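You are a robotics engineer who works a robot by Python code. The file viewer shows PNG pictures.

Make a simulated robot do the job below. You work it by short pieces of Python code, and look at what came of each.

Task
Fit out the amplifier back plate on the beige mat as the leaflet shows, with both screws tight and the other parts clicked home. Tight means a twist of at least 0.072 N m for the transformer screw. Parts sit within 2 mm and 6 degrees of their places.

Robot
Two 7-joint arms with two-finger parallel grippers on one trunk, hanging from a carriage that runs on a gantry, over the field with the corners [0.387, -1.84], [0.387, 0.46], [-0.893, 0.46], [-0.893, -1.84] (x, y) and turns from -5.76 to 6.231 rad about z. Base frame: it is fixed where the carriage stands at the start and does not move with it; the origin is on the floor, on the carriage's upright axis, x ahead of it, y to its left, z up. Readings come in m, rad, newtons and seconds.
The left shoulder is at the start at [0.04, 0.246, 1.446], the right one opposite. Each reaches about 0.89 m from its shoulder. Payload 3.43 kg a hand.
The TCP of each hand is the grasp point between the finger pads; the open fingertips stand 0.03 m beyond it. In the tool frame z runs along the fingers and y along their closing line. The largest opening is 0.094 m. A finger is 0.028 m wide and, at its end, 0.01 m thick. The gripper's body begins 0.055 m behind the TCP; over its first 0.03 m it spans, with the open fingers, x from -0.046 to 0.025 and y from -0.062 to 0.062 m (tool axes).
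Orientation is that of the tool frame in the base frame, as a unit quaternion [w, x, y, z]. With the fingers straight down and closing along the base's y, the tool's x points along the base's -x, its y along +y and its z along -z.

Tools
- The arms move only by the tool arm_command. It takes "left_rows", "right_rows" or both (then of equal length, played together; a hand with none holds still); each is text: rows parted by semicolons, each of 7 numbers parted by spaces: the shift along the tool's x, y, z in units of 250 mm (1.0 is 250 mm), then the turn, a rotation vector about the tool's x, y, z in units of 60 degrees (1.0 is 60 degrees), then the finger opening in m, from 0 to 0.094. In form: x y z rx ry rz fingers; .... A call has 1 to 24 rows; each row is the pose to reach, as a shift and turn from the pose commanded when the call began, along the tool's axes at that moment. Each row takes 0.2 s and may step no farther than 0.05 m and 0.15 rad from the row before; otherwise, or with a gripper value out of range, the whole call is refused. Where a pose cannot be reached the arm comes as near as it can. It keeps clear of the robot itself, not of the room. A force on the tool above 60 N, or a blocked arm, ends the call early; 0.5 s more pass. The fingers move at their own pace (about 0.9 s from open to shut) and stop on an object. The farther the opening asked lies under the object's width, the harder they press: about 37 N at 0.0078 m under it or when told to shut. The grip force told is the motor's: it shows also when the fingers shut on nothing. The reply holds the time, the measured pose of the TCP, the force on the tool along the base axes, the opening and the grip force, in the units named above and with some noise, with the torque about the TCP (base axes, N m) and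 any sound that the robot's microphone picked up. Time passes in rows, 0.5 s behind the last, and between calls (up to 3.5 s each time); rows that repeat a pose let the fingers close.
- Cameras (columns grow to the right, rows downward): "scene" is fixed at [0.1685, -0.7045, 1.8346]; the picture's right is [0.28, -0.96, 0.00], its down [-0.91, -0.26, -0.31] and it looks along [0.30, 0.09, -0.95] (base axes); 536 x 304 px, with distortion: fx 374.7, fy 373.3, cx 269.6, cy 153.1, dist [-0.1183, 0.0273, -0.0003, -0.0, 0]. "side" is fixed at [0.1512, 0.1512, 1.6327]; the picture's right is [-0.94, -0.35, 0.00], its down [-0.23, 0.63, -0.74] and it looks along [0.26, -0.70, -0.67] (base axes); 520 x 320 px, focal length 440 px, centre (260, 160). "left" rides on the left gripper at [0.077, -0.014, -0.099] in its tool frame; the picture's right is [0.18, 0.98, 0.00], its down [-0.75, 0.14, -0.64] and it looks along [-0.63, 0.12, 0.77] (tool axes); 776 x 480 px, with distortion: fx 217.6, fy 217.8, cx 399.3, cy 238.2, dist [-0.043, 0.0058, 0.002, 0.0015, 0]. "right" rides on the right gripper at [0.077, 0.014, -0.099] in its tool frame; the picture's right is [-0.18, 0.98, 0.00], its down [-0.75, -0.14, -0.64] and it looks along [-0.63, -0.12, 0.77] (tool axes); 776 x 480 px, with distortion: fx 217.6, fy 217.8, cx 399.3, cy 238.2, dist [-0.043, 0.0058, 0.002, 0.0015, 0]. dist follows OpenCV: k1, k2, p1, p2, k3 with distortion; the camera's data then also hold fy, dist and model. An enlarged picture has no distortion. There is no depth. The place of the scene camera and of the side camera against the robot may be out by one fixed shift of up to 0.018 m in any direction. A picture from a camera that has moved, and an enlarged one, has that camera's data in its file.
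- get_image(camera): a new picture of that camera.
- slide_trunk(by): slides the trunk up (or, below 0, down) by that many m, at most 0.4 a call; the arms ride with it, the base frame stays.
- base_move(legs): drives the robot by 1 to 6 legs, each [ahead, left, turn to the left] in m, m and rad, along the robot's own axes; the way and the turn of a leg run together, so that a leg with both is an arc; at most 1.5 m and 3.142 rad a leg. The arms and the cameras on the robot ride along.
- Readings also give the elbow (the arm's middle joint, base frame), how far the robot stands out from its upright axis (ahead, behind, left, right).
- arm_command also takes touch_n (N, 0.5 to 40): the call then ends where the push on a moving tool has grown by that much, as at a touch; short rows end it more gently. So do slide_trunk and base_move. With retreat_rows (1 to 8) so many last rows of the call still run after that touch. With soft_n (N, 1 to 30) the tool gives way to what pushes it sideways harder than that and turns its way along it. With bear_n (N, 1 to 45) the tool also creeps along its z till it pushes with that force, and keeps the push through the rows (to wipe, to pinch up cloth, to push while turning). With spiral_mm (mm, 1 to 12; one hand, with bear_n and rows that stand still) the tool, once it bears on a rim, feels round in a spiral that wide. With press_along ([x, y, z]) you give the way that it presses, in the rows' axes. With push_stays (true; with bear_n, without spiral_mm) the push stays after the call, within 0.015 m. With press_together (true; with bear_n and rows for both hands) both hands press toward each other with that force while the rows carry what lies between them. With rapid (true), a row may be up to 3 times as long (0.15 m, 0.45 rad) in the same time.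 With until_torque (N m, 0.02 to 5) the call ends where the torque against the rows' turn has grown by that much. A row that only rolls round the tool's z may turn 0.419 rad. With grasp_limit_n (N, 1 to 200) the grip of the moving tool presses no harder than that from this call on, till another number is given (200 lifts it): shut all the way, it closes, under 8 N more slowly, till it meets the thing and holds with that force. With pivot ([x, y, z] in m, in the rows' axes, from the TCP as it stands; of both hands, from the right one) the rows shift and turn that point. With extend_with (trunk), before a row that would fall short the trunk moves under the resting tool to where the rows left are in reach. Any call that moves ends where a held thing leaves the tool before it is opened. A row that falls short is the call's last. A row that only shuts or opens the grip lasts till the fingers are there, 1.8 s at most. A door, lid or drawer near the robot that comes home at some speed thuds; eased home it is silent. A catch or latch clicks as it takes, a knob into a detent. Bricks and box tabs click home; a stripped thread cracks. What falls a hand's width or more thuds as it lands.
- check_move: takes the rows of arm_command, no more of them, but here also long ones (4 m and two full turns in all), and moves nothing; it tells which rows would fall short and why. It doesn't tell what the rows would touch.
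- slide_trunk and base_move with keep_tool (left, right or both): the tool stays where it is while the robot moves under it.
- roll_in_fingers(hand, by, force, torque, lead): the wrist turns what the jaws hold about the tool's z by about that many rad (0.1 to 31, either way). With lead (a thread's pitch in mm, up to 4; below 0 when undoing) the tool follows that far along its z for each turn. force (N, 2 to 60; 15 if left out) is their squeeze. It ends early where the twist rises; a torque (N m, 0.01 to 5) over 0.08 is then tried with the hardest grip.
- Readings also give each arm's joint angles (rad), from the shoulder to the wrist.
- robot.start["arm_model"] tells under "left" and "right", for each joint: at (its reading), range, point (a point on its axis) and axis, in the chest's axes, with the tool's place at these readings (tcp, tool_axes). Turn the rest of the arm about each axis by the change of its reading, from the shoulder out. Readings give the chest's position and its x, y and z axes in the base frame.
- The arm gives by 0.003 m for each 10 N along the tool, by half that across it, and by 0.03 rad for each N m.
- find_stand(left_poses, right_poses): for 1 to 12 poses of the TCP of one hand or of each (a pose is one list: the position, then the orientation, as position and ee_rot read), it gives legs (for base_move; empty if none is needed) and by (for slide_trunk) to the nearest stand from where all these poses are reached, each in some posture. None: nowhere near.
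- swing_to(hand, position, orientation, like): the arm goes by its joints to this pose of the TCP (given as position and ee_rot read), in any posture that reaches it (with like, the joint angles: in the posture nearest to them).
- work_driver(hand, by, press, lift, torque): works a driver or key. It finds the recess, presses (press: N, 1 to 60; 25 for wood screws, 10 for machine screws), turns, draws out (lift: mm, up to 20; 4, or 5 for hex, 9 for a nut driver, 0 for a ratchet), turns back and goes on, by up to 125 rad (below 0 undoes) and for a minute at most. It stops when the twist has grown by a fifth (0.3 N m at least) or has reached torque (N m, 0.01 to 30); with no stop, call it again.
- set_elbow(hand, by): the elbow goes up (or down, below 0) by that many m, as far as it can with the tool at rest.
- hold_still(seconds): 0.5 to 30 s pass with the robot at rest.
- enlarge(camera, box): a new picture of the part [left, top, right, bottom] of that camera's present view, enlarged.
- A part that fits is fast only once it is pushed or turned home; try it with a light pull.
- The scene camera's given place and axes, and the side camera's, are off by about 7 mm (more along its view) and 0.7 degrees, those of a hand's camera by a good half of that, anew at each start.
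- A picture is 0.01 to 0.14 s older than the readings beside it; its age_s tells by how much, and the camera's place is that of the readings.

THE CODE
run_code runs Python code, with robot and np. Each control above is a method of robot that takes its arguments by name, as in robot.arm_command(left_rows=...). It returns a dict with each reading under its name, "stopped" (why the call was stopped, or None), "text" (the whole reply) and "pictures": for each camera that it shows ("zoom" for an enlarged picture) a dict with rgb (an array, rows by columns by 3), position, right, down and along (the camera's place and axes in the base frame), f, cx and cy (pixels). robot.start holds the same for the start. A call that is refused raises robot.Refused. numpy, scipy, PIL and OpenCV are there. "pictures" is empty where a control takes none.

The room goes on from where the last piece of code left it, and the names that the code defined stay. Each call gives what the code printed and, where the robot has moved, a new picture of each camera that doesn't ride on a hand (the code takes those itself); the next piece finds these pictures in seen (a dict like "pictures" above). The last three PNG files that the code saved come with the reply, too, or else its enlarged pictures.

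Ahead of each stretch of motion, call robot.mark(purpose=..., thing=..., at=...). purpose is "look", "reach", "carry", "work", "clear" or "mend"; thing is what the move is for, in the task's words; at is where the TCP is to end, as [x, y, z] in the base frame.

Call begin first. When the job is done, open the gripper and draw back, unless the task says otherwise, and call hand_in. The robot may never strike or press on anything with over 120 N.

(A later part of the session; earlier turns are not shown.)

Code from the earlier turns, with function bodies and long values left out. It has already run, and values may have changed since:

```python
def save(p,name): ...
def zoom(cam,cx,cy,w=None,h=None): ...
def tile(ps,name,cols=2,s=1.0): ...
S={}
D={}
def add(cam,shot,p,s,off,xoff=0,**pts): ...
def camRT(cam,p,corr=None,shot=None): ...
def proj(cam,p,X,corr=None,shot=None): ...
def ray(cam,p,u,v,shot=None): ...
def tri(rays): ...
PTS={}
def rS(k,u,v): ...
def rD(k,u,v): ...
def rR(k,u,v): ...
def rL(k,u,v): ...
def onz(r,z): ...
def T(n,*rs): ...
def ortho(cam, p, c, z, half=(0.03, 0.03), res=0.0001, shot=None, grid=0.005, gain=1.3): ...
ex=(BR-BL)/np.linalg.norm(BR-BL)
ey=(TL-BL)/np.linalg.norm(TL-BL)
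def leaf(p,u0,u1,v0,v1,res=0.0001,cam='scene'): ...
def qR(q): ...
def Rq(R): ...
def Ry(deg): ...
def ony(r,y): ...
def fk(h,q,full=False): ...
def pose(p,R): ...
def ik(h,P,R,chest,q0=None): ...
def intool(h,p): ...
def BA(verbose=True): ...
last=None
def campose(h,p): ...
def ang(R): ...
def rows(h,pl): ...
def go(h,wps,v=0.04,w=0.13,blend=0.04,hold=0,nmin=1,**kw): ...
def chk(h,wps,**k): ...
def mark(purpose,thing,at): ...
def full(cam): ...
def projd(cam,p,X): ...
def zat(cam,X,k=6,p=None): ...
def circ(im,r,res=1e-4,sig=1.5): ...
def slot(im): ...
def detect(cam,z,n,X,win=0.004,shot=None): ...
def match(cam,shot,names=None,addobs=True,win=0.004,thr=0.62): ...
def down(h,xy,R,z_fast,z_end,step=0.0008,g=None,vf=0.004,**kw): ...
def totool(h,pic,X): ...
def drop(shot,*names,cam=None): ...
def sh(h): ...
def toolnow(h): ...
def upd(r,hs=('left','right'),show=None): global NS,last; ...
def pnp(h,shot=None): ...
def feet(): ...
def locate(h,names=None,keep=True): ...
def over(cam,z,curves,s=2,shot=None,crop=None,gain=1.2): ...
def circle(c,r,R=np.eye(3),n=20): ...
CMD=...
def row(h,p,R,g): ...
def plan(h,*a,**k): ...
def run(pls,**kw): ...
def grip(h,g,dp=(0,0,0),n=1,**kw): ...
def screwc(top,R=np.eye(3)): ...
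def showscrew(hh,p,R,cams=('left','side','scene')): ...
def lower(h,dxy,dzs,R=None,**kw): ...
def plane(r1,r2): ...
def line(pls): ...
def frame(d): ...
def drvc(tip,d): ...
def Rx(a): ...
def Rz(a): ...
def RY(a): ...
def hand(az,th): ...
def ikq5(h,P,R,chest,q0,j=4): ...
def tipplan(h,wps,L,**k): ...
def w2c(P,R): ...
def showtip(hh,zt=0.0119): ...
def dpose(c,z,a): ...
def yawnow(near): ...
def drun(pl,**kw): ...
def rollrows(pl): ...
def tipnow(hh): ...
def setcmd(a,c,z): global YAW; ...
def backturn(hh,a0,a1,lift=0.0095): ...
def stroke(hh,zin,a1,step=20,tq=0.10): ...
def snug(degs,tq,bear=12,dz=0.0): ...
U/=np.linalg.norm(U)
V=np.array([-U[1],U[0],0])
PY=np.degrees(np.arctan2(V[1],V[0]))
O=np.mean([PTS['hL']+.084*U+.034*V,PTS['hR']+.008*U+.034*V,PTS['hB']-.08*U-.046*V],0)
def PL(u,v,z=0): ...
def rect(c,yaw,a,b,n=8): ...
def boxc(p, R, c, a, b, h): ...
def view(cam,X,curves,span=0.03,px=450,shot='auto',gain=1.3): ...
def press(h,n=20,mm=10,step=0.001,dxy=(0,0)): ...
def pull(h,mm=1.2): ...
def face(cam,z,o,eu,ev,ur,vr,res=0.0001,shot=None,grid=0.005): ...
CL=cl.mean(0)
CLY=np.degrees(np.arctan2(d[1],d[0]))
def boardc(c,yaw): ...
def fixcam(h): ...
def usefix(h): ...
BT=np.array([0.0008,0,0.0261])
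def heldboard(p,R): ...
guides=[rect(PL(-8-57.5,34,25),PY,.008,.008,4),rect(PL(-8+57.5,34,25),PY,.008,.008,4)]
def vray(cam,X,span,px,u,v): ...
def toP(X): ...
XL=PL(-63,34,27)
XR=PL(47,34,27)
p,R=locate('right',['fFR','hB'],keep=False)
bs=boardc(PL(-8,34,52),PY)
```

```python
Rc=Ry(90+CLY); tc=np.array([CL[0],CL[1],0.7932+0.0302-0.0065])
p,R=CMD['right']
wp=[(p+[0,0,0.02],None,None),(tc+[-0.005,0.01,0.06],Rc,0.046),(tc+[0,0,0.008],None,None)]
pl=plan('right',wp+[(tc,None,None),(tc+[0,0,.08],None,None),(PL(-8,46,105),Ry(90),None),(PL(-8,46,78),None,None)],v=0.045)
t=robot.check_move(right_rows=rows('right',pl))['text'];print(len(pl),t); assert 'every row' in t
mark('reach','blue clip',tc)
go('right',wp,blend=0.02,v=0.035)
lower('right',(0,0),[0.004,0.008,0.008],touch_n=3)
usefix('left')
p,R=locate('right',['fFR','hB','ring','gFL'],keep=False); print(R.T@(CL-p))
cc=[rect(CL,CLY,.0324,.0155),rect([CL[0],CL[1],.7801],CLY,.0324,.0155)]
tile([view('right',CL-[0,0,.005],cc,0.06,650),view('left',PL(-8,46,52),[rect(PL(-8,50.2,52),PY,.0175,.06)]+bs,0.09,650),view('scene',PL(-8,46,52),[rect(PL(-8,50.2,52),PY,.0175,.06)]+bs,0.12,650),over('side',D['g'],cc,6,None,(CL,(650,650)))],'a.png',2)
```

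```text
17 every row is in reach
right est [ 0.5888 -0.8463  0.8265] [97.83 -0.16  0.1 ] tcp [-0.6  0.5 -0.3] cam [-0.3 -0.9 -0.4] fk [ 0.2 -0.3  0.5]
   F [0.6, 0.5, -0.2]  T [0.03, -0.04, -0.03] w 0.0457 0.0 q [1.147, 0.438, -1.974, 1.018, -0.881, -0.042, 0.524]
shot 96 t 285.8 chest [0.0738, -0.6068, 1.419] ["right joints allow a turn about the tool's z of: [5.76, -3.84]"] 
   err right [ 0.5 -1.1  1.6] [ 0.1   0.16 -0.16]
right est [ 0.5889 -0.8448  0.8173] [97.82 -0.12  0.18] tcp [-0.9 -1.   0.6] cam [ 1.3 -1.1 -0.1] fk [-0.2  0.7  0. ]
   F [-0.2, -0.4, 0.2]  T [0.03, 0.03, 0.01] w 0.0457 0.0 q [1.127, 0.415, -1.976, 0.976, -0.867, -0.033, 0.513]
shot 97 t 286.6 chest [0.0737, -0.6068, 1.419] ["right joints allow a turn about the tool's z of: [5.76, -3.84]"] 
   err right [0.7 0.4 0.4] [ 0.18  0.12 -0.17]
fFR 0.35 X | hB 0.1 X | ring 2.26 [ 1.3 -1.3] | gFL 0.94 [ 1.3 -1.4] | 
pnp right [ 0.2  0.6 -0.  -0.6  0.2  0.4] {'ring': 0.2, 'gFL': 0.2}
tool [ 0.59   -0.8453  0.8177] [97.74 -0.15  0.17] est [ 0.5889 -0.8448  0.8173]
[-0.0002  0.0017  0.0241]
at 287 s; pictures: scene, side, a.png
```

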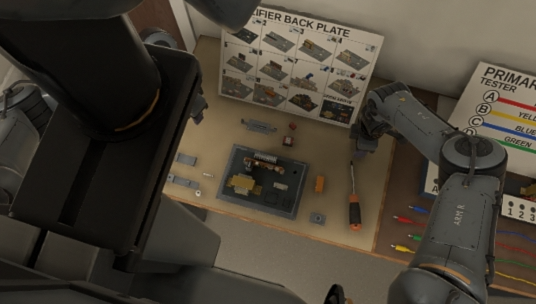

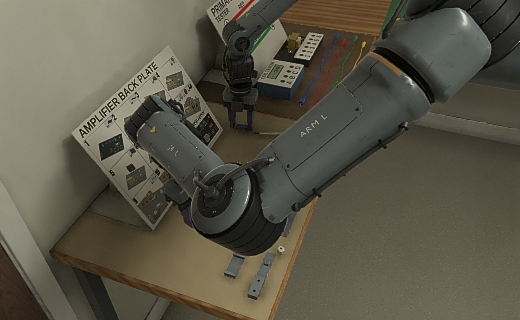

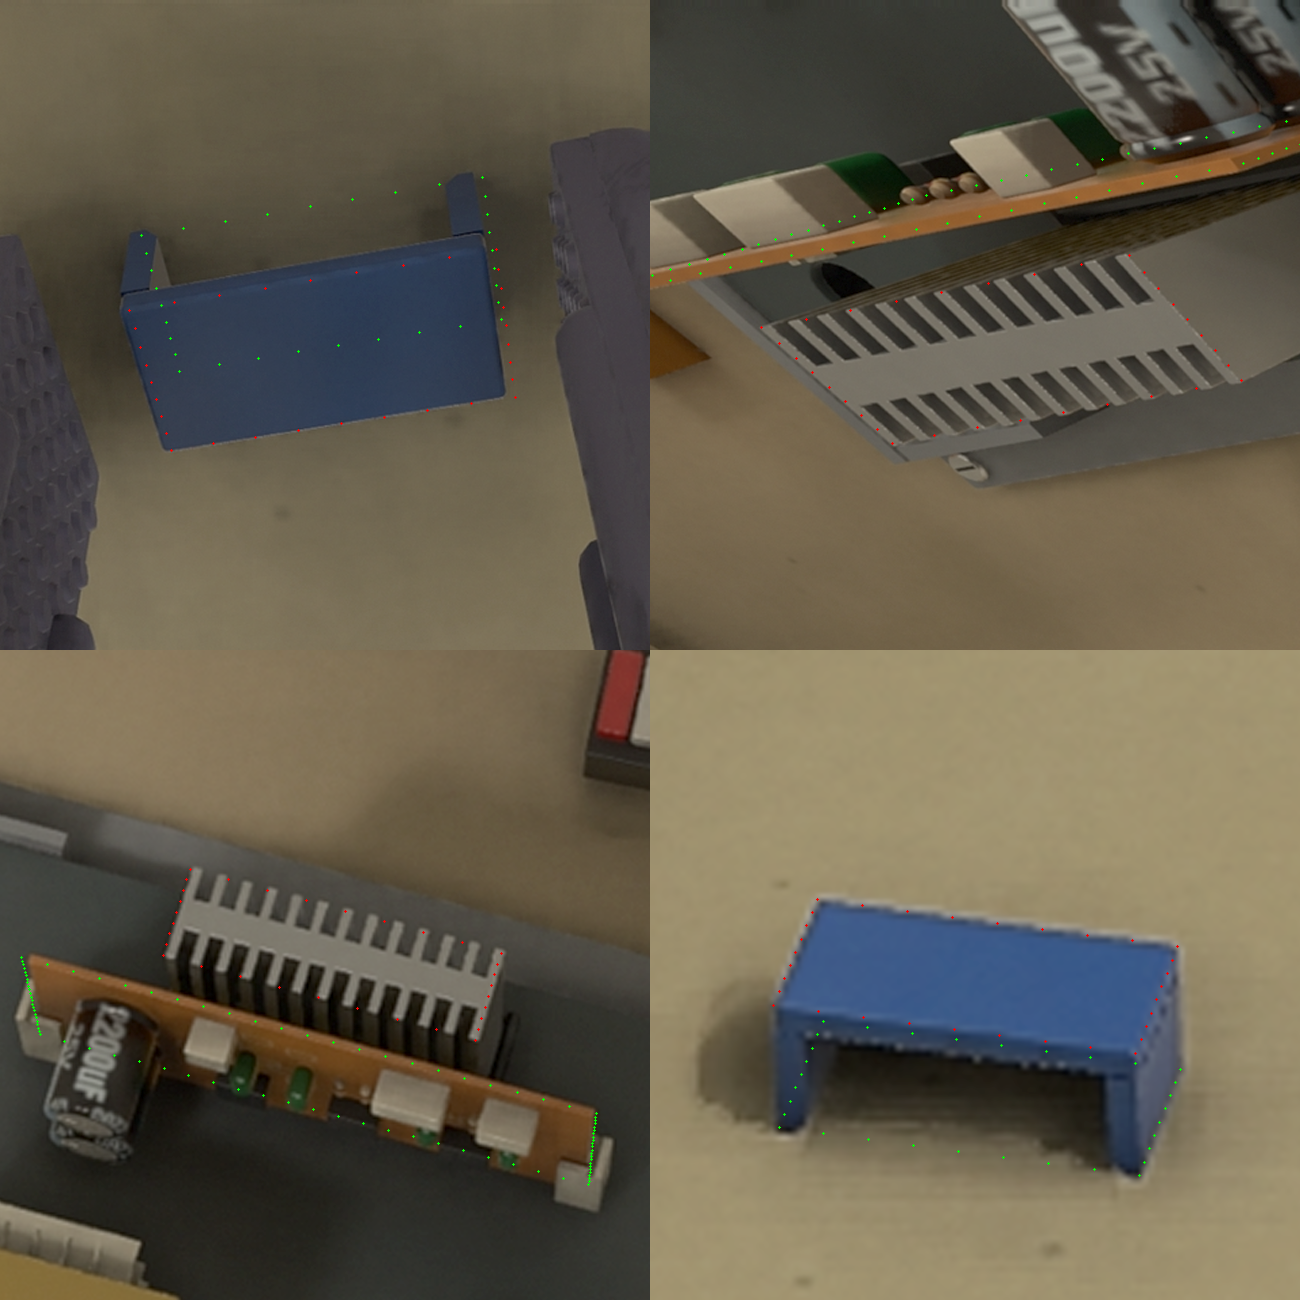

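```python
grip('right',0.0,0.0007*Rc[:,1],n=4,grasp_limit_n=28)
assert 0.029<last['right_grip_width']<0.034
p,R=locate('right',['ring','gFL'],keep=False); CT=R.T@(CL-p);print(CT);CT[1]=0
Rs=Ry(90+PY); ts=PL(-8,46.5,54.8)-Rs@CT
mark('carry','blue clip',ts)
p,R=CMD['right']
go('right',[(p+[-0.004,0,0.05],None,None),(ts+[0.01,-0.05,0.036],Rs,None),(ts+[0,0,0.034],None,None),(ts+[0,0,0.020],None,None)],blend=0.025,v=0.035)
lower('right',(0,0),[0.003,0.0055,0.0055],touch_n=3)
usefix('left')
p,R=locate('right',['fFR','hB'],keep=False); print('top',toP(p+R@CT))
cur=boxc(p,R,CT,.0155,.0324,.0134)+[rect(PL(-8,50.2,52),PY,.0175,.06)]+bs
tile([view('right',PL(-8,46,56),cur,0.06,650),view('left',PL(-8,46,56),cur,0.06,650)],'a.png',2)
```

```text
right est [ 0.5888 -0.8459  0.8171] [98.13 -0.06  0.11] tcp [ 0.5 -0.2  0.7] cam [ 1.4 -0.6 -0.1] fk [-0.9  0.4 -0.1]
   F [0.5, -0.2, 0.2] [0.31, -0.02, -0.05] T [0.0, 0.01, -0.01] w 0.0318 25.1 q [1.127, 0.419, -1.977, 0.981, -0.866, -0.035, 0.508]
shot 98 t 288.3 chest [0.0738, -0.6068, 1.4189] ["right joints allow a turn about the tool's z of: [5.76, -3.84]"] 
   err right [ 1.2 -0.5  0.2] [0.11 0.06 0.14]
ring 2.24 [ 2.4 -1.3] | gFL 0.93 [ 2.4 -1.4] | 
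pnp right [ 0.7  0.6 -0.3 -0.6  0.8  0.3] {'ring': 0.3, 'gFL': 0.4}
tool [ 0.5895 -0.8461  0.8177] [98.06 -0.15  0.15] est [ 0.5888 -0.8459  0.8171]
[-0.001   0.001   0.0241]
right est [ 0.4601 -0.601   0.8951] [90.23 -0.12 -0.01] tcp [-0.6  1.2 -0.6] cam [0.4 0.1 1.2] fk [-0.3 -0.2 -0.1]
   F [0.2, 0.0, 0.3]  T [0.03, 0.0, -0.05] w 0.0318 25.3 q [1.141, 0.133, -1.84, 1.417, -1.183, -0.37, 1.281]
shot 99 t 290.9 chest [0.0737, -0.6068, 1.4189] ["right joints allow a turn about the tool's z of: [1.92, -4.712]"] 
   err right [-1.3 -2.6  0.4] [-0.01  0.12  0.17]
right est [ 0.4618 -0.6004  0.8896] [90.26 -0.12  0.03] tcp [-0.1 -0.2  0.4] cam [ 0.7  0.4 -0.8] fk [-0.6  0.2  0.4]
   F [0.0, -0.4, -0.8]  T [0.04, -0.02, -0.03] w 0.0318 24.5 q [1.133, 0.127, -1.843, 1.396, -1.171, -0.368, 1.265]
shot 100 t 291.6 chest [0.0738, -0.6068, 1.4189] ["right joints allow a turn about the tool's z of: [1.92, -4.712]"] 
   err right [ 0.4 -2.   0.4] [0.03 0.12 0.19]
fFR 0.83 [1.5 0.6] | hB 1.77 [1.3 0. ] | 
pnp right [ 0.8  0.5 -0.8  0.9 -1.8  6.2] {'fFR': 1.4, 'hB': 1.5}
tool [ 0.4619 -0.6     0.8896] [89.84 -0.23 -0.02] est [ 0.4618 -0.6004  0.8896]
top [-6.3 46.9 69.8]
at 292 s; pictures: scene, side, a.png
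```

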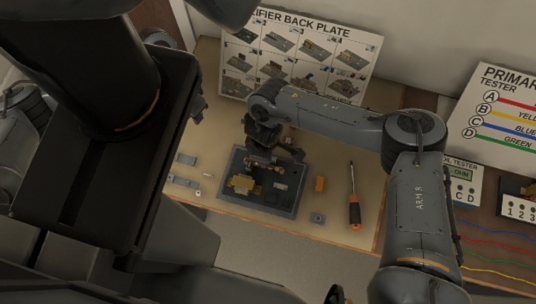

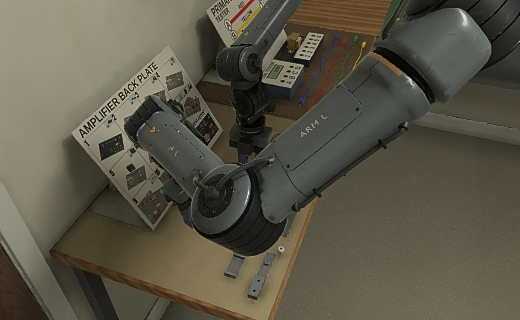

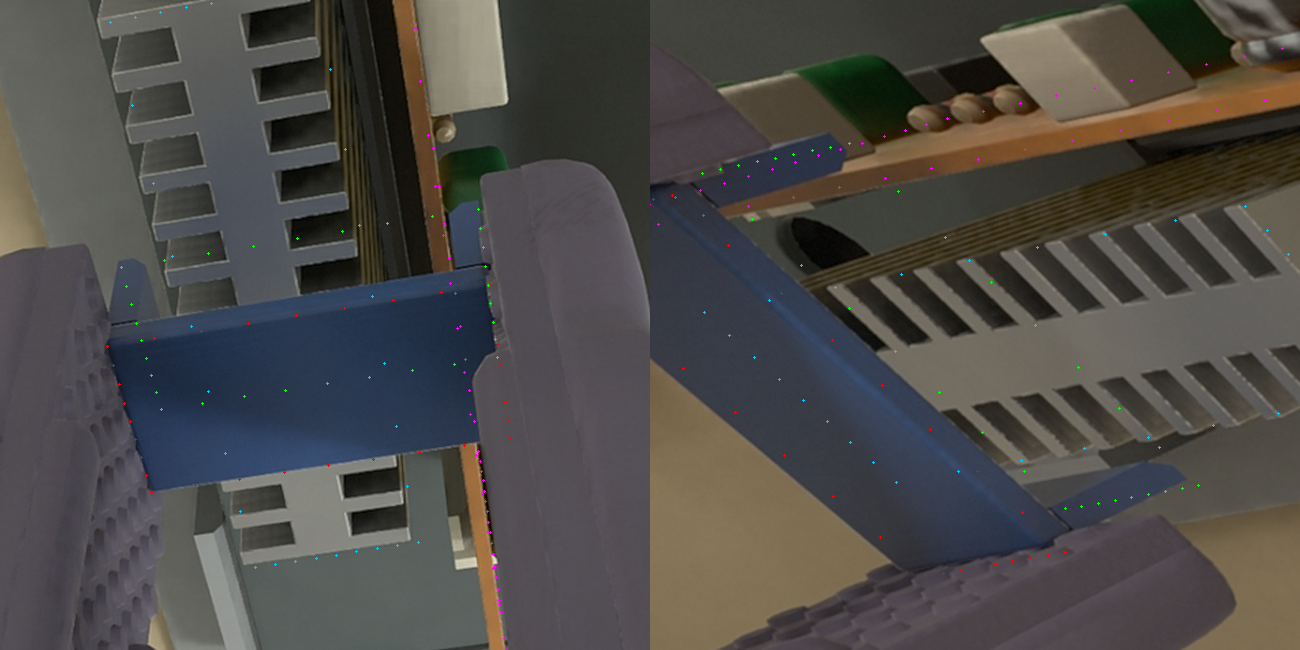

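```python
lower('right',(0.0003,0.0013),[0.0005,0.002,0.0035]+list(np.arange(0.0045,0.0108,0.001)),touch_n=3)
usefix('left')
p,R=locate('right',['fFR','hB'],keep=False); print('top',toP(p+R@CT))
cur=boxc(p,R,CT,.0155,.0324,.0134)+[rect(PL(-8,50.2,52),PY,.0175,.06)]+bs
tile([view('right',PL(-8,46,54),cur,0.06,650),view('left',PL(-8,46,54),cur,0.06,650)],'a.png',2)
```

```text
right est [ 0.4613 -0.5971  0.8791] [90.25 -0.08  0.05] tcp [-0.7  0.5  0.8] cam [-0.8 -0.4 -0.3] fk [ 0.4  0.3 -0.1]
   F [0.3, 0.0, 0.1]  T [-0.02, -0.05, 0.0] w 0.0318 24.1 q [1.115, 0.11, -1.852, 1.356, -1.148, -0.372, 1.243]
shot 101 t 293.8 chest [0.0738, -0.6068, 1.4189] ["right joints allow a turn about the tool's z of: [2.094, -4.712]"] 
   err right [-0.4 -0.1  0.4] [0.05 0.08 0.18]
fFR 0.58 X | hB 1.79 [-0.6 -1. ] | 
pnp right [-0.4  0.7  0.6 -0.6 -0.2 -0.2] {'hB': 0.1}
tool [ 0.4611 -0.5967  0.8789] [90.23 -0.07  0.08] est [ 0.4613 -0.5971  0.8791]
top [-9.7 46.2 59. ]
at 294 s; pictures: scene, side, a.png
```

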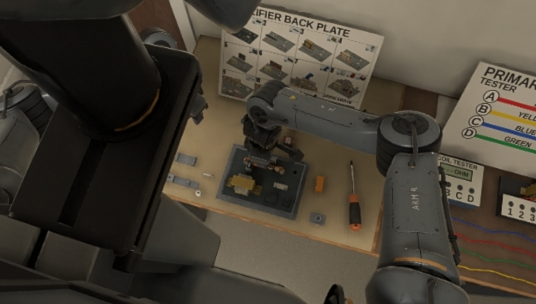

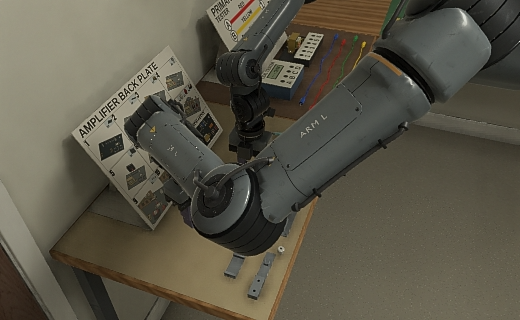

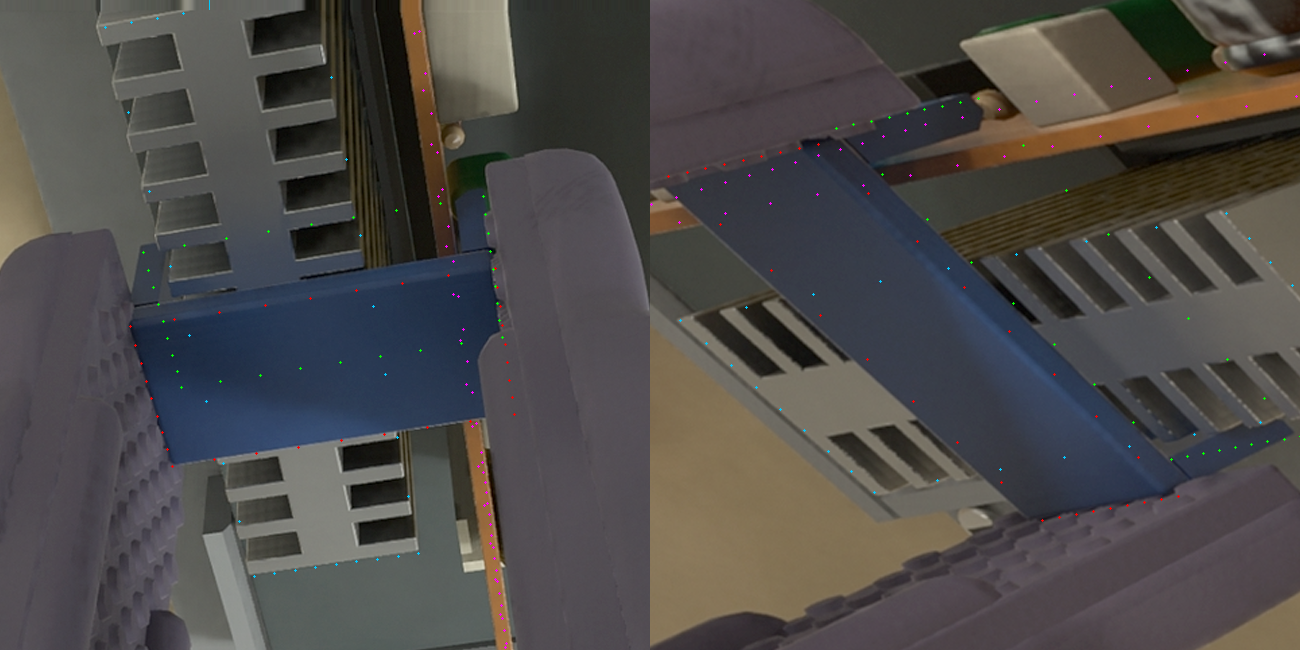

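```python
mark('work','blue clip',ts)
lower('right',(0.0001,-0.0013),[0,0.0003]+list(np.arange(0.001,0.0135,0.0009)),touch_n=20)
pull('right',1.1)
usefix('left')
p,R=locate('right',['hB'],keep=False); print('top',toP(p+R@CT))
cur=[rect(PL(-8,46.4,54.8),PY,.0324,.0155)]+[rect(PL(-8,50.2,52),PY,.0175,.06)]+bs
tile([view('right',PL(-8,46,54),cur,0.07,650),view('left',PL(-8,46,54),cur,0.07,650)],'a.png',2)
```

```text
right est [ 0.4623 -0.5988  0.8741] [90.19 -0.06 -0.07] tcp [-0.1 -0.4  0.9] cam [-0.4  1.  -1.2] fk [0.  0.1 0.3]
   F [-1.0, -0.2, -0.3]  T [-0.08, -0.01, 0.03] w 0.0318 24.8 q [1.108, 0.11, -1.855, 1.344, -1.141, -0.374, 1.232]
shot 102 t 297.5 chest [0.0738, -0.6068, 1.4187] ["right joints allow a turn about the tool's z of: [2.094, -4.712]", 'heard: snap', "stopped in row 16 (right hand): the force on the tool changed by as much as was asked; the commanded pose now lies on the row's line, as far along as the tool got"] 
   err right [ 0.5 -0.5  0. ] [-0.07  0.06  0.13]
right est [ 0.4621 -0.5988  0.8741] [90.22 -0.07 -0.02] tcp [ 0.  -0.5  0.9] cam [-0.2  0.8 -1.2] fk [0.  0.1 0.3]
   F [0.8, 2.9, -3.4] [0.25, 2.01, -3.46] T [-0.05, 0.0, 0.0] w 0.0318 24.5 q [1.108, 0.112, -1.855, 1.346, -1.14, -0.374, 1.23]
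shot 103 t 298.1 chest [0.0737, -0.6065, 1.4188] ["right joints allow a turn about the tool's z of: [2.094, -4.712]"] 
   err right [ 0.3 -0.5 -1.1] [-0.02  0.07  0.16]
   rose 0.0
hB 1.82 [0.3 0. ] | 
pnp right [ 0.2 -0.1 -0.   0.1  0.1  0.1] {'hB': 0.0}
tool [ 0.4616 -0.5981  0.8729] [90.07 -0.05 -0.08] est [ 0.4621 -0.5988  0.8741]
top [-8.3 46.7 53. ]
at 298 s; pictures: scene, side, a.png
```

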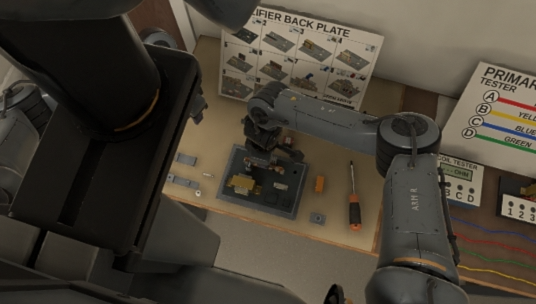

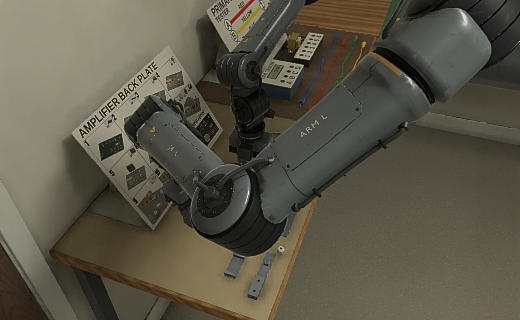

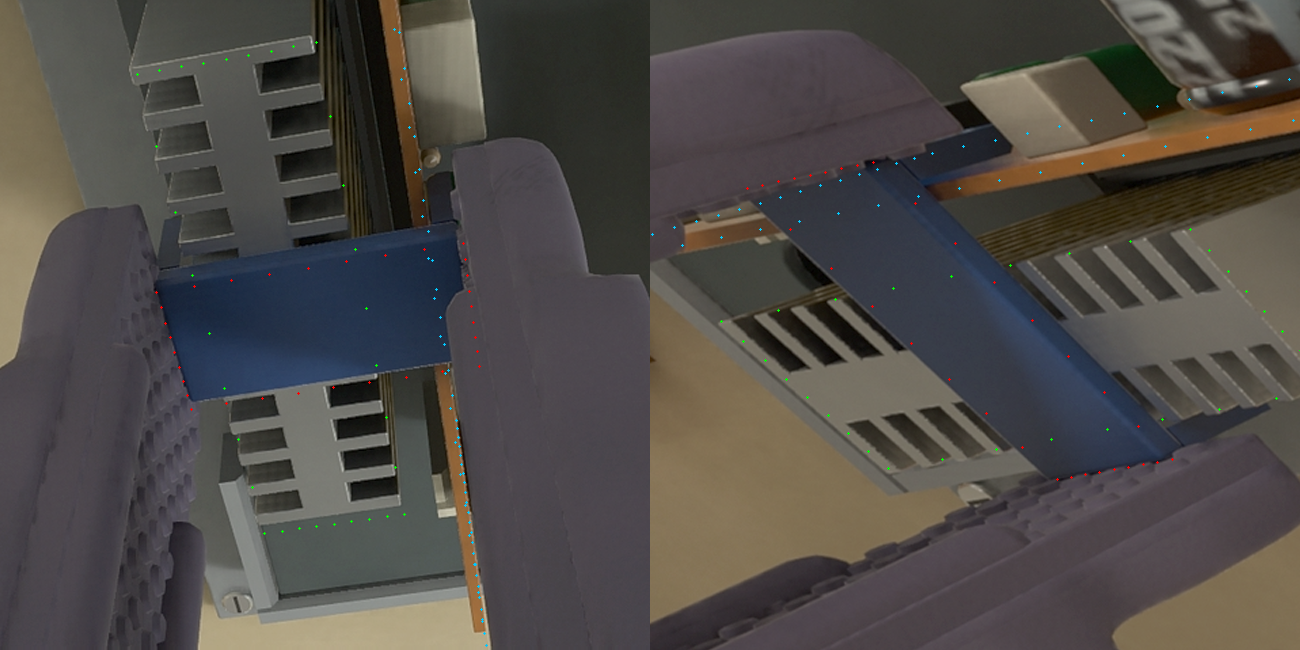

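```python
te=np.array([tri([rS('pcb',*a),rD('f',*b)]) for a,b in[((679,399),(635,808)),((797,420),(678,719)),((778,514),(781,740)),((659,493),(740,828))]])
TE=te.mean(0); d=te[0]+te[3]-te[1]-te[2]; TEY=np.degrees(np.arctan2(d[1],d[0]))-90; print(TE,TEY,np.linalg.norm(d)/2,np.linalg.norm(te[0]+te[1]-te[2]-te[3])/2)
sw=np.array([tri([rS('pcb',*a),rD('f',*b)]) for a,b in[((775,230),(461,722)),((828,280),(528,686)),((790,315),(562,713)),((735,264),(495,751))]])
SW=sw.mean(0); d=sw[0]+sw[3]-sw[1]-sw[2]; SWA=np.degrees(np.arctan2(d[1],d[0])); print(SW,SWA,np.linalg.norm(d)/2,np.linalg.norm(sw[0]+sw[1]-sw[2]-sw[3])/2)
BL=tri([rS('tr',697,105),rD('e',21,205),rL('a',578,621)])
def LF(u,v): return BL+ex*u+ey*v
tile([view('left',LF(0.04,0.026),[],0.05,500,gain=1.7),view('left',LF(0.143,0.026),[],0.05,500,gain=1.7),view('right',LF(0.388,0.026),[],0.05,500,gain=1.7),
      view('left',TE,[],0.055,500,gain=1.7),view('right',TE,[],0.06,500,gain=1.7),view('right',SW,[],0.05,500,gain=1.7)],'a.png',3)
tile([over('side',D['f'],[],5,None,(TE,(500,500)),1.6),over('scene',S['pcb'],[],6,None,(TE,(500,500)),1.6),view('right',LF(0.395,0.165),[],0.06,500,gain=1.7),view('scene',LF(0.39,0.165),[],0.06,500,gain=1.5),view('scene',LF(0.38,0.115),[],0.05,500,gain=1.5),view('left',LF(0.38,0.115),[],0.08,500,gain=1.5)],'b.png',3)
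```

```text
[ 0.5487 -0.6423  0.7928] 4.019363274731859 0.029638934207280622 0.025360952094038283
[ 0.599  -0.6426  0.7942] 59.474716132384714 0.01909927761343466 0.013871834817950126
at 298 s; pictures: a.png, b.png
```

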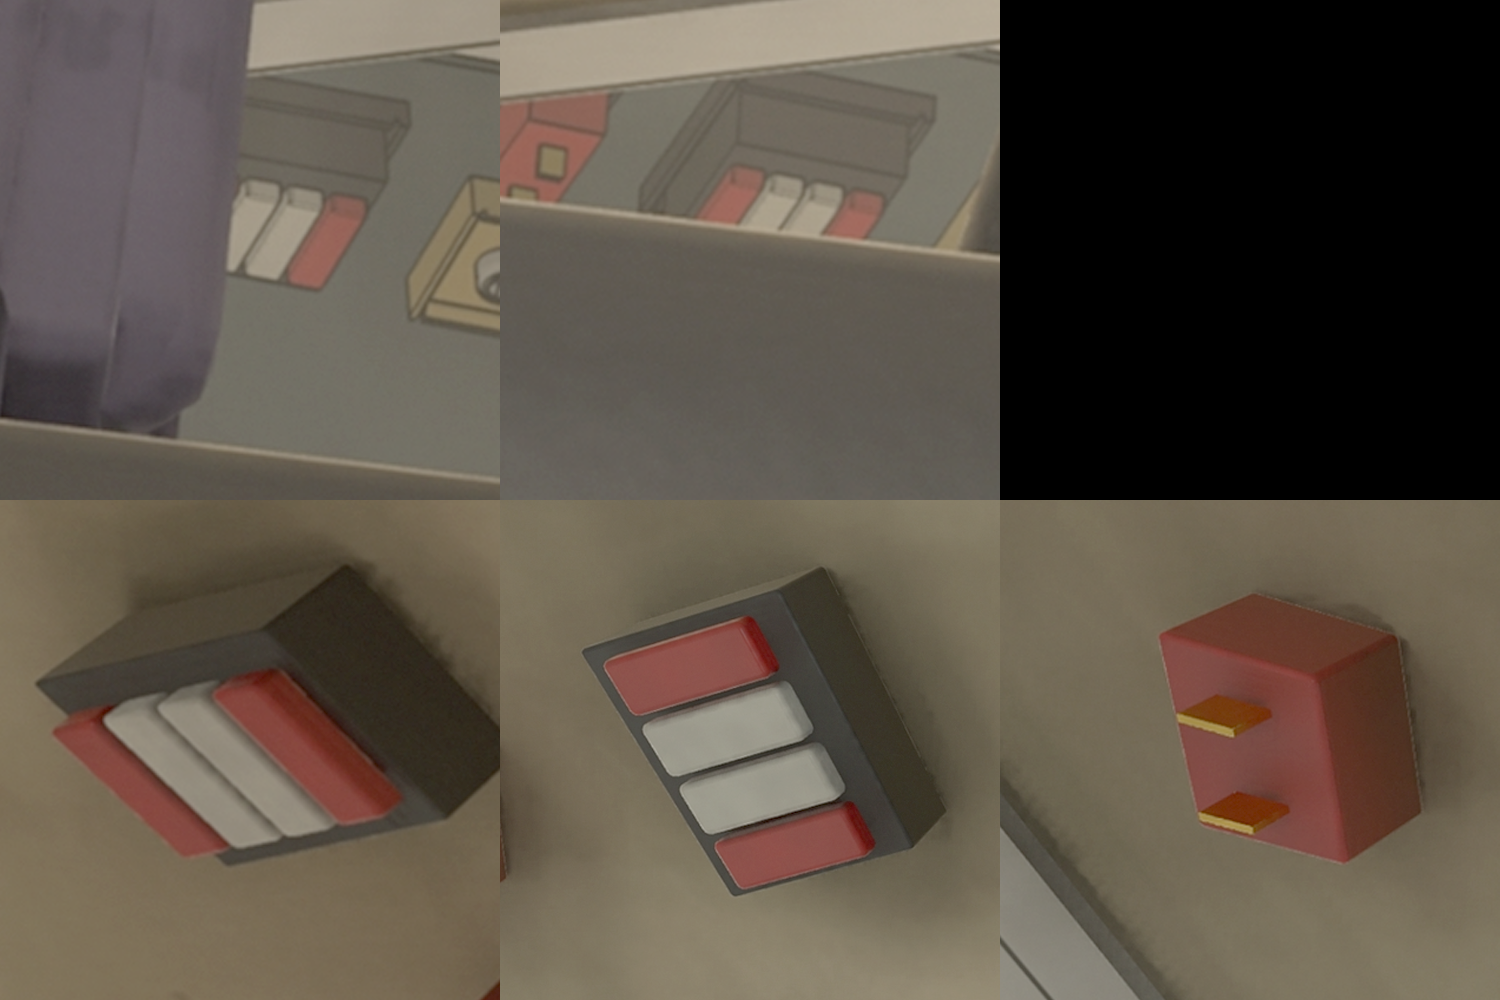

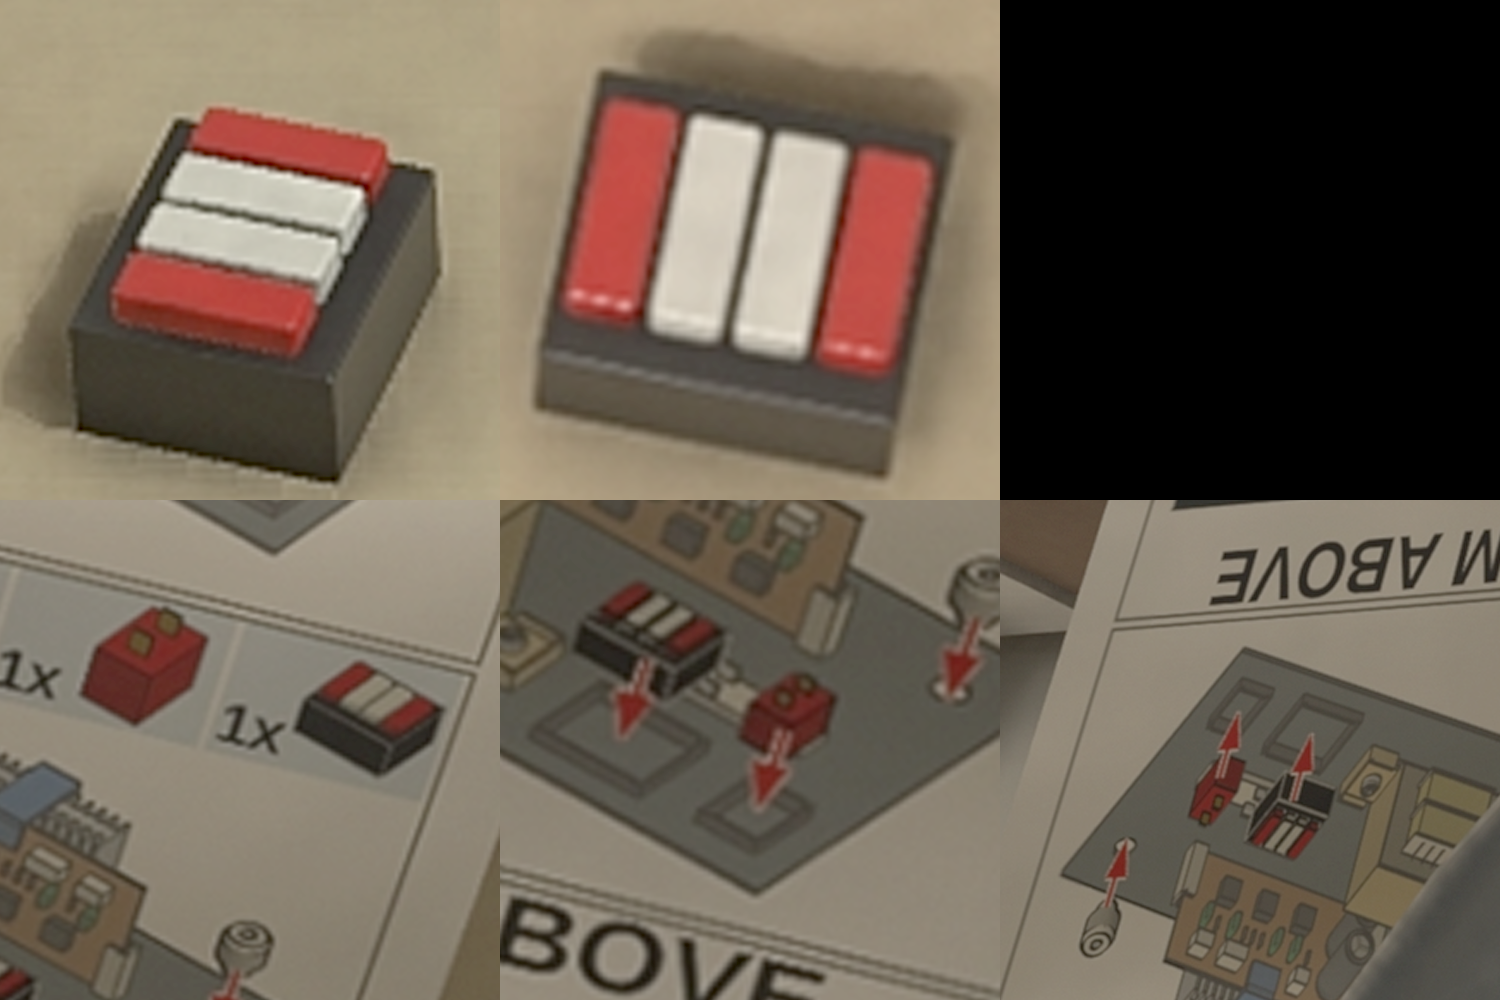

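```python
fr=[rect(PL(36,-44,0),PY,.0305,.0345),rect(PL(36,-44,6),PY,.0305,.0345),rect(PL(80,-44,0),PY,.0245,.0185),rect(PL(80,-44,6),PY,.0245,.0185)]
fh=[rect(PL(52,-5,3),PY,.0135,.039),rect(PL(52,-5,0),PY,.0135,.039)]
tile([view('right',PL(58,-44),fr,0.085,650,gain=1.7),view('scene',PL(58,-44),fr,0.085,650,gain=1.7),view('right',PL(52,-5),fh,0.05,650),view('scene',PL(52,-5),fh,0.05,650)],'a.png',2)
Rw=Ry(SWA); tw=np.array([SW[0],SW[1],0.8175]); Rte=Ry(TEY); tt=np.array([TE[0],TE[1],0.8173])
p,R=CMD['right']
seq=[(p+[0,0,.02],R),(tw+[-0.01,0,.07],Rw),(tw,Rw),(tw+[-0.005,-0.005,0.05],Rw),(PL(80,-44,75),Ry(0)),(PL(80,-44,37),Ry(0)),(PL(80,-44,75),Ry(0)),(tt+[0,-0.02,.06],Rte),(tt,Rte),(tt+[0,-.02,.06],Rte),(PL(50,-44,75),Ry(0)),(PL(36,-44,37),Ry(0))]
print(robot.check_move(right_rows=rows('right',[(a,b,0.03) for a,b in seq]))['text'])
```

```text
every row is in reach
at 298 s; pictures: scene, side, a.png
```

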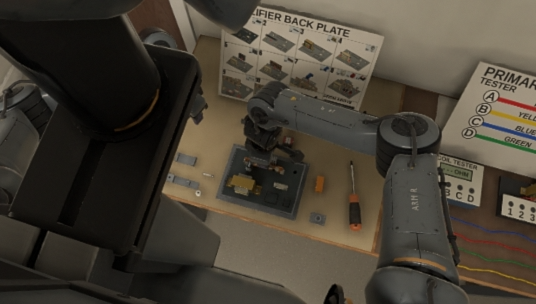

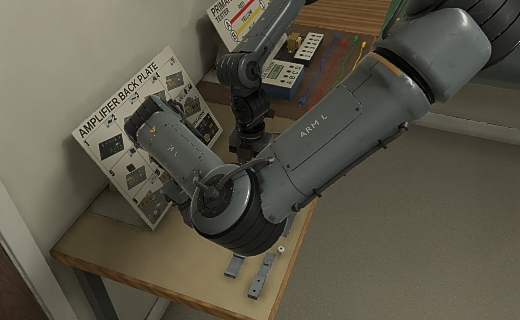

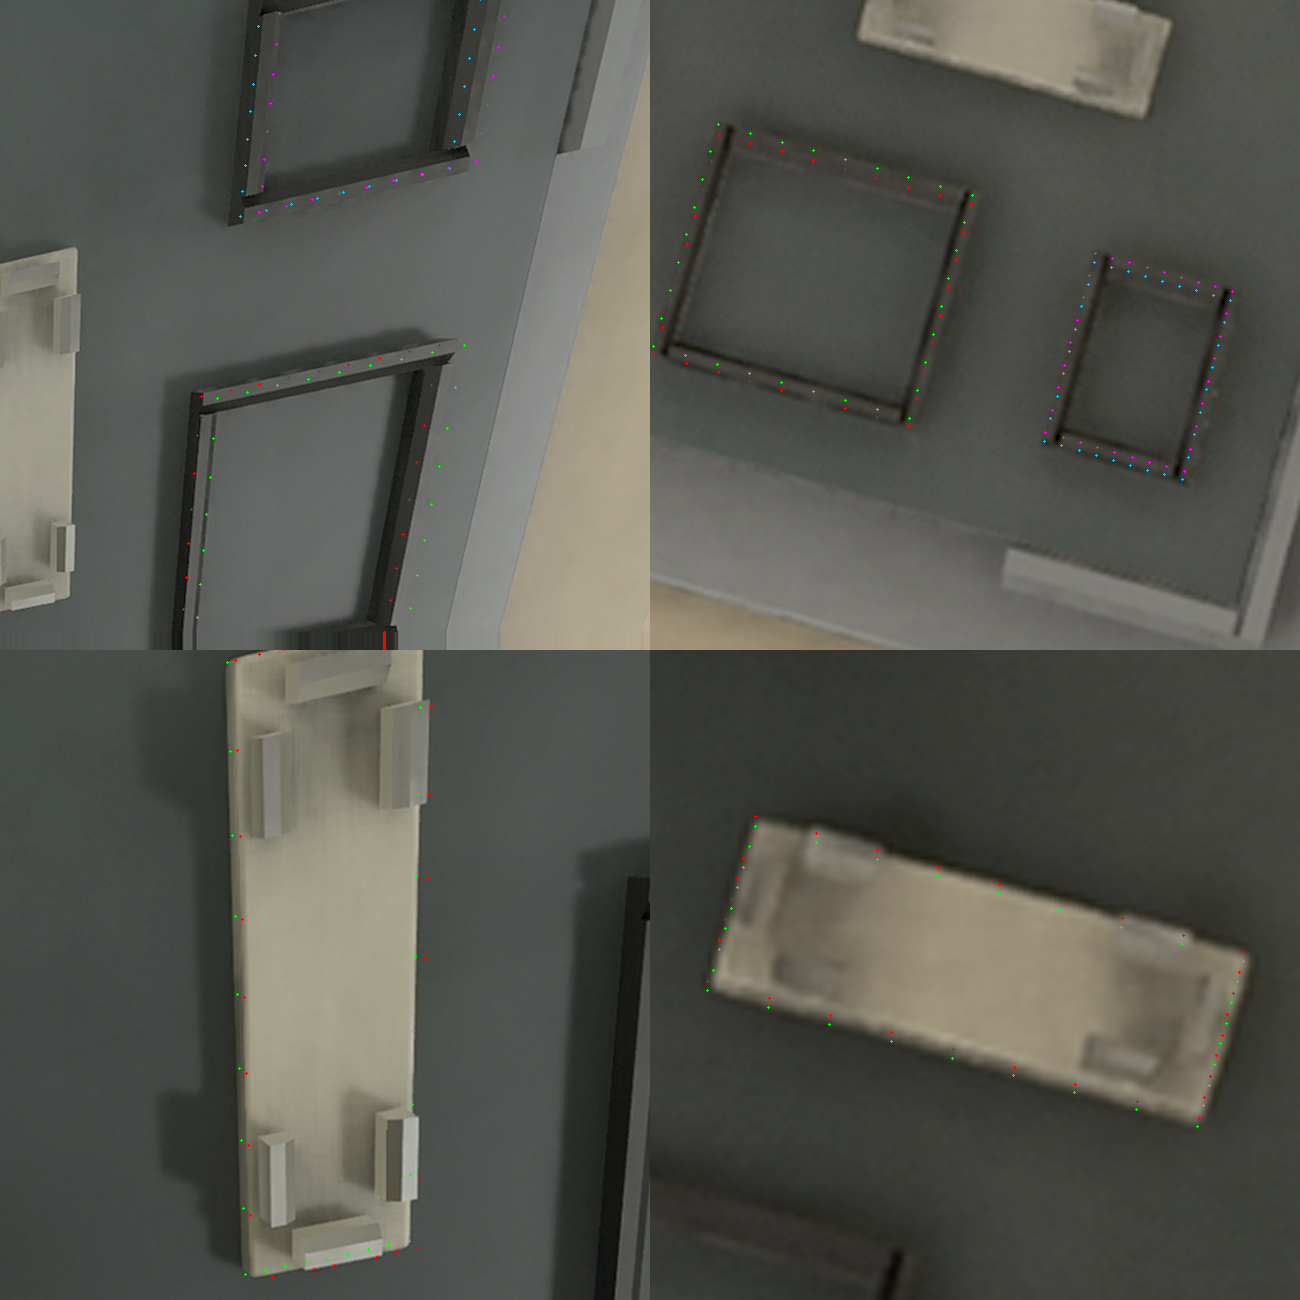

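```python
p,R=CMD['right']
mark('clear','blue clip',p+[0,0,0.02])
grip('right',0.042,(0,0,-0.0007),n=2)
mark('reach','red switch',tw)
go('right',[(p+[0,0,0.02],None,None),(p+[0.03,-0.01,0.022],None,None),(tw+[-0.012,0,0.07],Rw,0.027),(tw+[0,0,0.011],None,None)],blend=0.02,v=0.03)
lower('right',(0,0),[0.004,0.008,0.011,0.011],touch_n=3)
usefix('left')
sc,Y,im=detect('scene',zat('scene',PTS['hB']),'hB',PTS['hB']); sc0,Y0,im0=detect('scene',S['p1'],'hB',PTS['hB']); print('hB shift',sc,sc0,(Y-Y0)*1e3,(Y-PTS['hB'])*1e3)
p,R=locate('right',['fFR','fFL'],keep=False); print(R.T@(SW-p))
cw=[rect(SW,SWA,.0195,.014),rect([SW[0],SW[1],.7801],SWA,.0195,.014)]
tile([view('right',SW-[0,0,.005],cw,0.05,650),view('scene',PL(-8,46,54),cur,0.1,650)],'a.png',2)
```

```text
right est [ 0.4617 -0.5988  0.8751] [90.26 -0.05 -0.05] tcp [-0.8  0.6  0.6] cam [-0.1  1.1 -0.1] fk [ 0.3 -0.6 -0.1]
   F [0.2, -0.5, 0.0]  T [0.01, -0.01, 0.01] w 0.0417 0.1 q [1.108, 0.112, -1.854, 1.347, -1.143, -0.375, 1.232]
shot 104 t 299.5 chest [0.0738, -0.6068, 1.4189] ["right joints allow a turn about the tool's z of: [2.094, -4.712]"] 
   err right [-0.1 -0.5  0.6] [-0.05  0.05  0.19]
right est [ 0.5993 -0.6408  0.8295] [59.61 -0.43  0.12] tcp [-0.   0.3  0.2] cam [ 0.3 -0.9  0.2] fk [-0.3  0.4 -0.2]
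   F [-0.2, -0.9, -0.2]  T [-0.02, 0.02, 0.02] w 0.0269 0.0 q [1.037, -0.115, -1.78, 0.466, -1.04, -0.112, 1.15]
shot 105 t 301.8 chest [0.0738, -0.6069, 1.4189] ["right joints allow a turn about the tool's z of: [3.84, -4.712]"] 
   err right [0.4 1.8 1. ] [0.12 0.43 0.13]
right est [ 0.5987 -0.6404  0.8182] [59.59 -0.4   0.12] tcp [-0.1  0.8  0.3] cam [-0.3 -0.2 -0.7] fk [ 0.1 -0.4  0.2]
   F [0.1, -0.7, 0.1]  T [-0.02, 0.0, 0.04] w 0.0269 0.1 q [1.011, -0.178, -1.808, 0.33, -1.016, -0.061, 1.103]
shot 106 t 302.8 chest [0.0737, -0.6066, 1.4189] ["right joints allow a turn about the tool's z of: [3.84, -4.712]"] 
   err right [-0.3  2.2  0.7] [0.12 0.4  0.12]
hB shift 1.6923940181732178 1.3840701580047607 [-0.6 -0.4  0. ] [-0.35 -0.35  0.  ]
fFL 0.91 [ 0.4 -2.5] | 
pnp right [ 0.4  1.  -0.4 -0.6  0.5  0.6] {'fFL': 0.1}
tool [ 0.5984 -0.6399  0.8185] [59.61 -0.37  0.18] est [ 0.5987 -0.6404  0.8182]
[ 0.002  -0.002   0.0243]
at 303 s; pictures: scene, side, a.png
```

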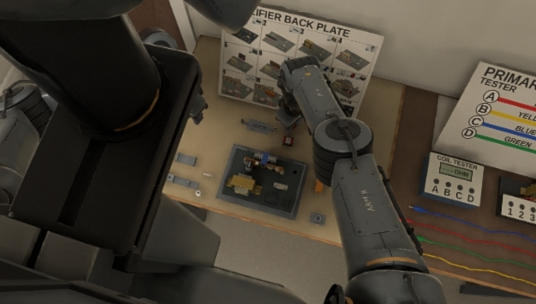

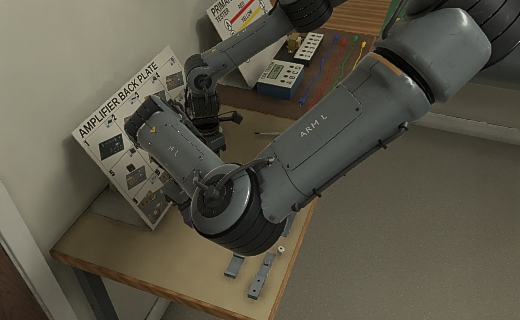

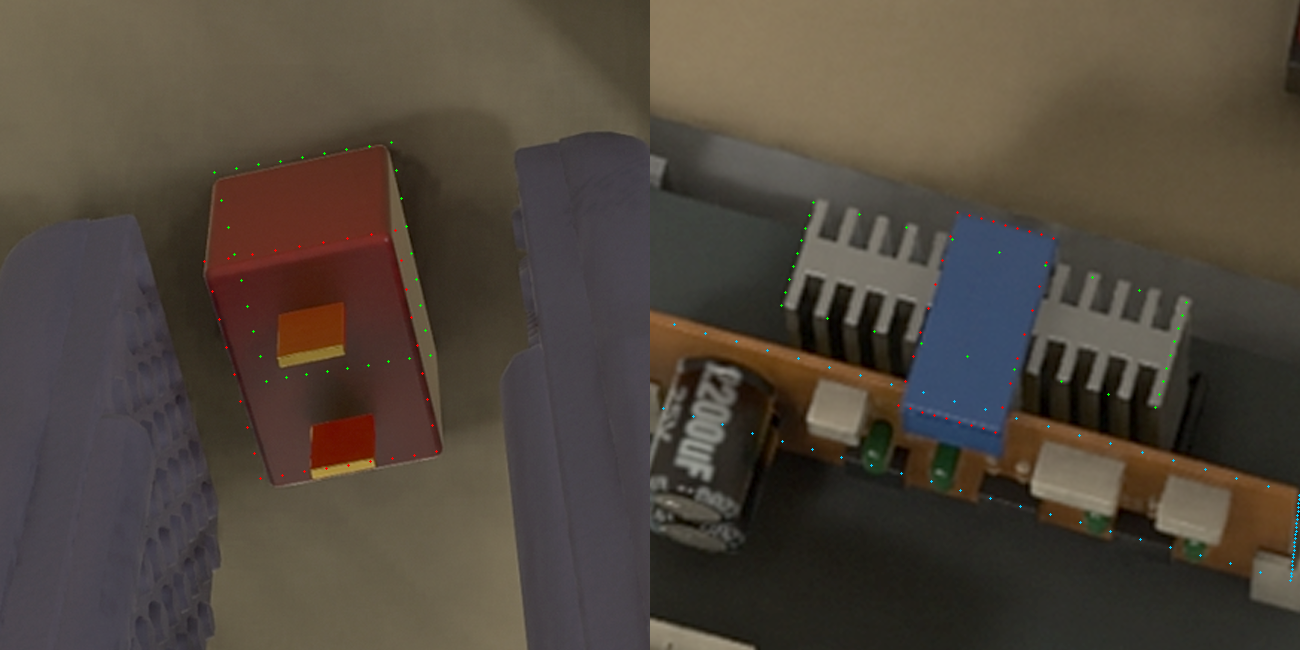

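```python
PTS['hB']=PTS['hB']+[-0.0003,-0.00035,0]; O=O+[-0.0002,-0.00035,0]
grip('right',0.0,(0.0007,-0.0018,-0.0003),n=5,grasp_limit_n=30)
assert 0.011<last['right_grip_width']<0.016
p,R=locate('right',['fFL'],keep=False); WT=R.T@(SW-p);print(WT);WT[1]=0;WT[0]-=0.0004
im0=view('right',SW-[0,0,.005],boxc(p,R,WT,.0195,.014,.0141),0.05,650)
Rs=Ry(PY); ts=PL(80,-44,14.3)-Rs@WT
mark('carry','red switch',ts)
p,R=CMD['right']
go('right',[(p+[-0.008,-0.005,0.045],None,None),((0.46,-0.705,0.872),Ry(20),None),(ts+[0,0,0.035],Rs,None),(ts+[0,0,0.016],None,None)],blend=0.02,v=0.03)
lower('right',(0,0),[0.0035,0.007,0.007],touch_n=3)
usefix('left')
FF=['fNR','hB','ring','gNL','gFL','fFR','fNL']
def seatview(h,Tt,a,b,hh,u,v,fr,span=0.05,obs='left'):
    p,R=locate(h,FF,keep=False); off=toP(p+R@(Tt+[0,0,hh]))-[u,v,0]; print('off u,v,z',off)
    cur=boxc(p,R,Tt,a,b,hh)+fr
    return [view(c,PL(u,v,6),cur,span,650,gain=1.6) for c in(h,obs,'scene')]
tile(seatview('right',WT,.0195,.014,.0141,80,-44,[rect(PL(80,-44,0),PY,.0255,.0195),rect(PL(80,-44,5),PY,.0235,.0175)])+[im0],'a.png',2)
```

```text
right est [ 0.6    -0.6426  0.8184] [59.6  -0.43  0.12] tcp [-0.3  0.9  1.3] cam [ 1.1 -0.1 -1.2] fk [-0.3 -0.7 -0. ]
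   F [-0.8, -0.2, 2.4] [-0.34, -0.07, 0.72] T [0.0, 0.07, 0.01] w 0.0132 29.2 q [1.011, -0.178, -1.81, 0.323, -1.016, -0.056, 1.096]
shot 107 t 303.8 chest [0.0737, -0.6067, 1.419] ["right joints allow a turn about the tool's z of: [3.84, -4.712]"] 
   err right [0.3 1.7 1.2] [0.12 0.43 0.13]
fFL 0.91 [ 2.  -1.6] | 
pnp right [ 1.1 -0.1 -1.   0.1  1.4 -0.1] {'fFL': 0.1}
tool [ 0.5996 -0.6425  0.8179] [59.59 -0.48  0.23] est [ 0.6    -0.6426  0.8184]
[0.0004 0.0003 0.0237]
right est [ 0.3683 -0.6872  0.8516] [-0.01 -0.03  0.03] tcp [-0.6 -0.3 -0.6] cam [-0.3  0.1  0.5] fk [ 0.5 -0.2  0.1]
   F [0.4, -0.2, -0.7]  T [0.0, -0.01, 0.0] w 0.0132 28.8 q [0.768, 0.454, -1.587, 1.695, -1.23, -0.75, 2.698]
shot 108 t 306.7 chest [0.0738, -0.6068, 1.4186] ["right joints allow a turn about the tool's z of: [0.349, -6.109]"] 
   err right [-2.5 -1.5  1.8] [ 0.03  0.03 -0.08]
right est [ 0.3692 -0.6863  0.8434] [ 0.08 -0.05  0.04] tcp [-0.2  0.3 -0.3] cam [ 0.5  0.3 -0.4] fk [ 0.1 -0.6  0.3]
   F [-1.0, -0.3, -0.1]  T [0.0, 0.01, 0.04] w 0.0132 28.6 q [0.759, 0.449, -1.592, 1.669, -1.201, -0.75, 2.665]
shot 109 t 307.5 chest [0.0737, -0.6068, 1.4186] ["right joints allow a turn about the tool's z of: [3.84, -6.109]"] 
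   err right [-1.6 -0.5  0.6] [0.04 0.05 0.01]
fNR 0.92 [0.1 1.2] | hB 0.46 X | ring 2.05 [0.1 1.3] | gNL 0.92 [0.1 1.3] | gFL 0.9 [0.1 1.3] | fFR 0.34 X | fNL 0.89 [-0.1  0.6] | 
pnp right [-1.1  0.3 -0.2  0.2 -0.3  0.8] {'fNR': 0.2, 'ring': 0.2, 'gNL': 0.2, 'gFL': 0.2, 'fNL': 0.1}
tool [ 0.3695 -0.6872  0.8434] [-0.06  0.02  0.08] est [ 0.3692 -0.6863  0.8434]
off u,v,z [ 1.3 -1.3  9.8]
at 308 s; pictures: scene, side, a.png
```

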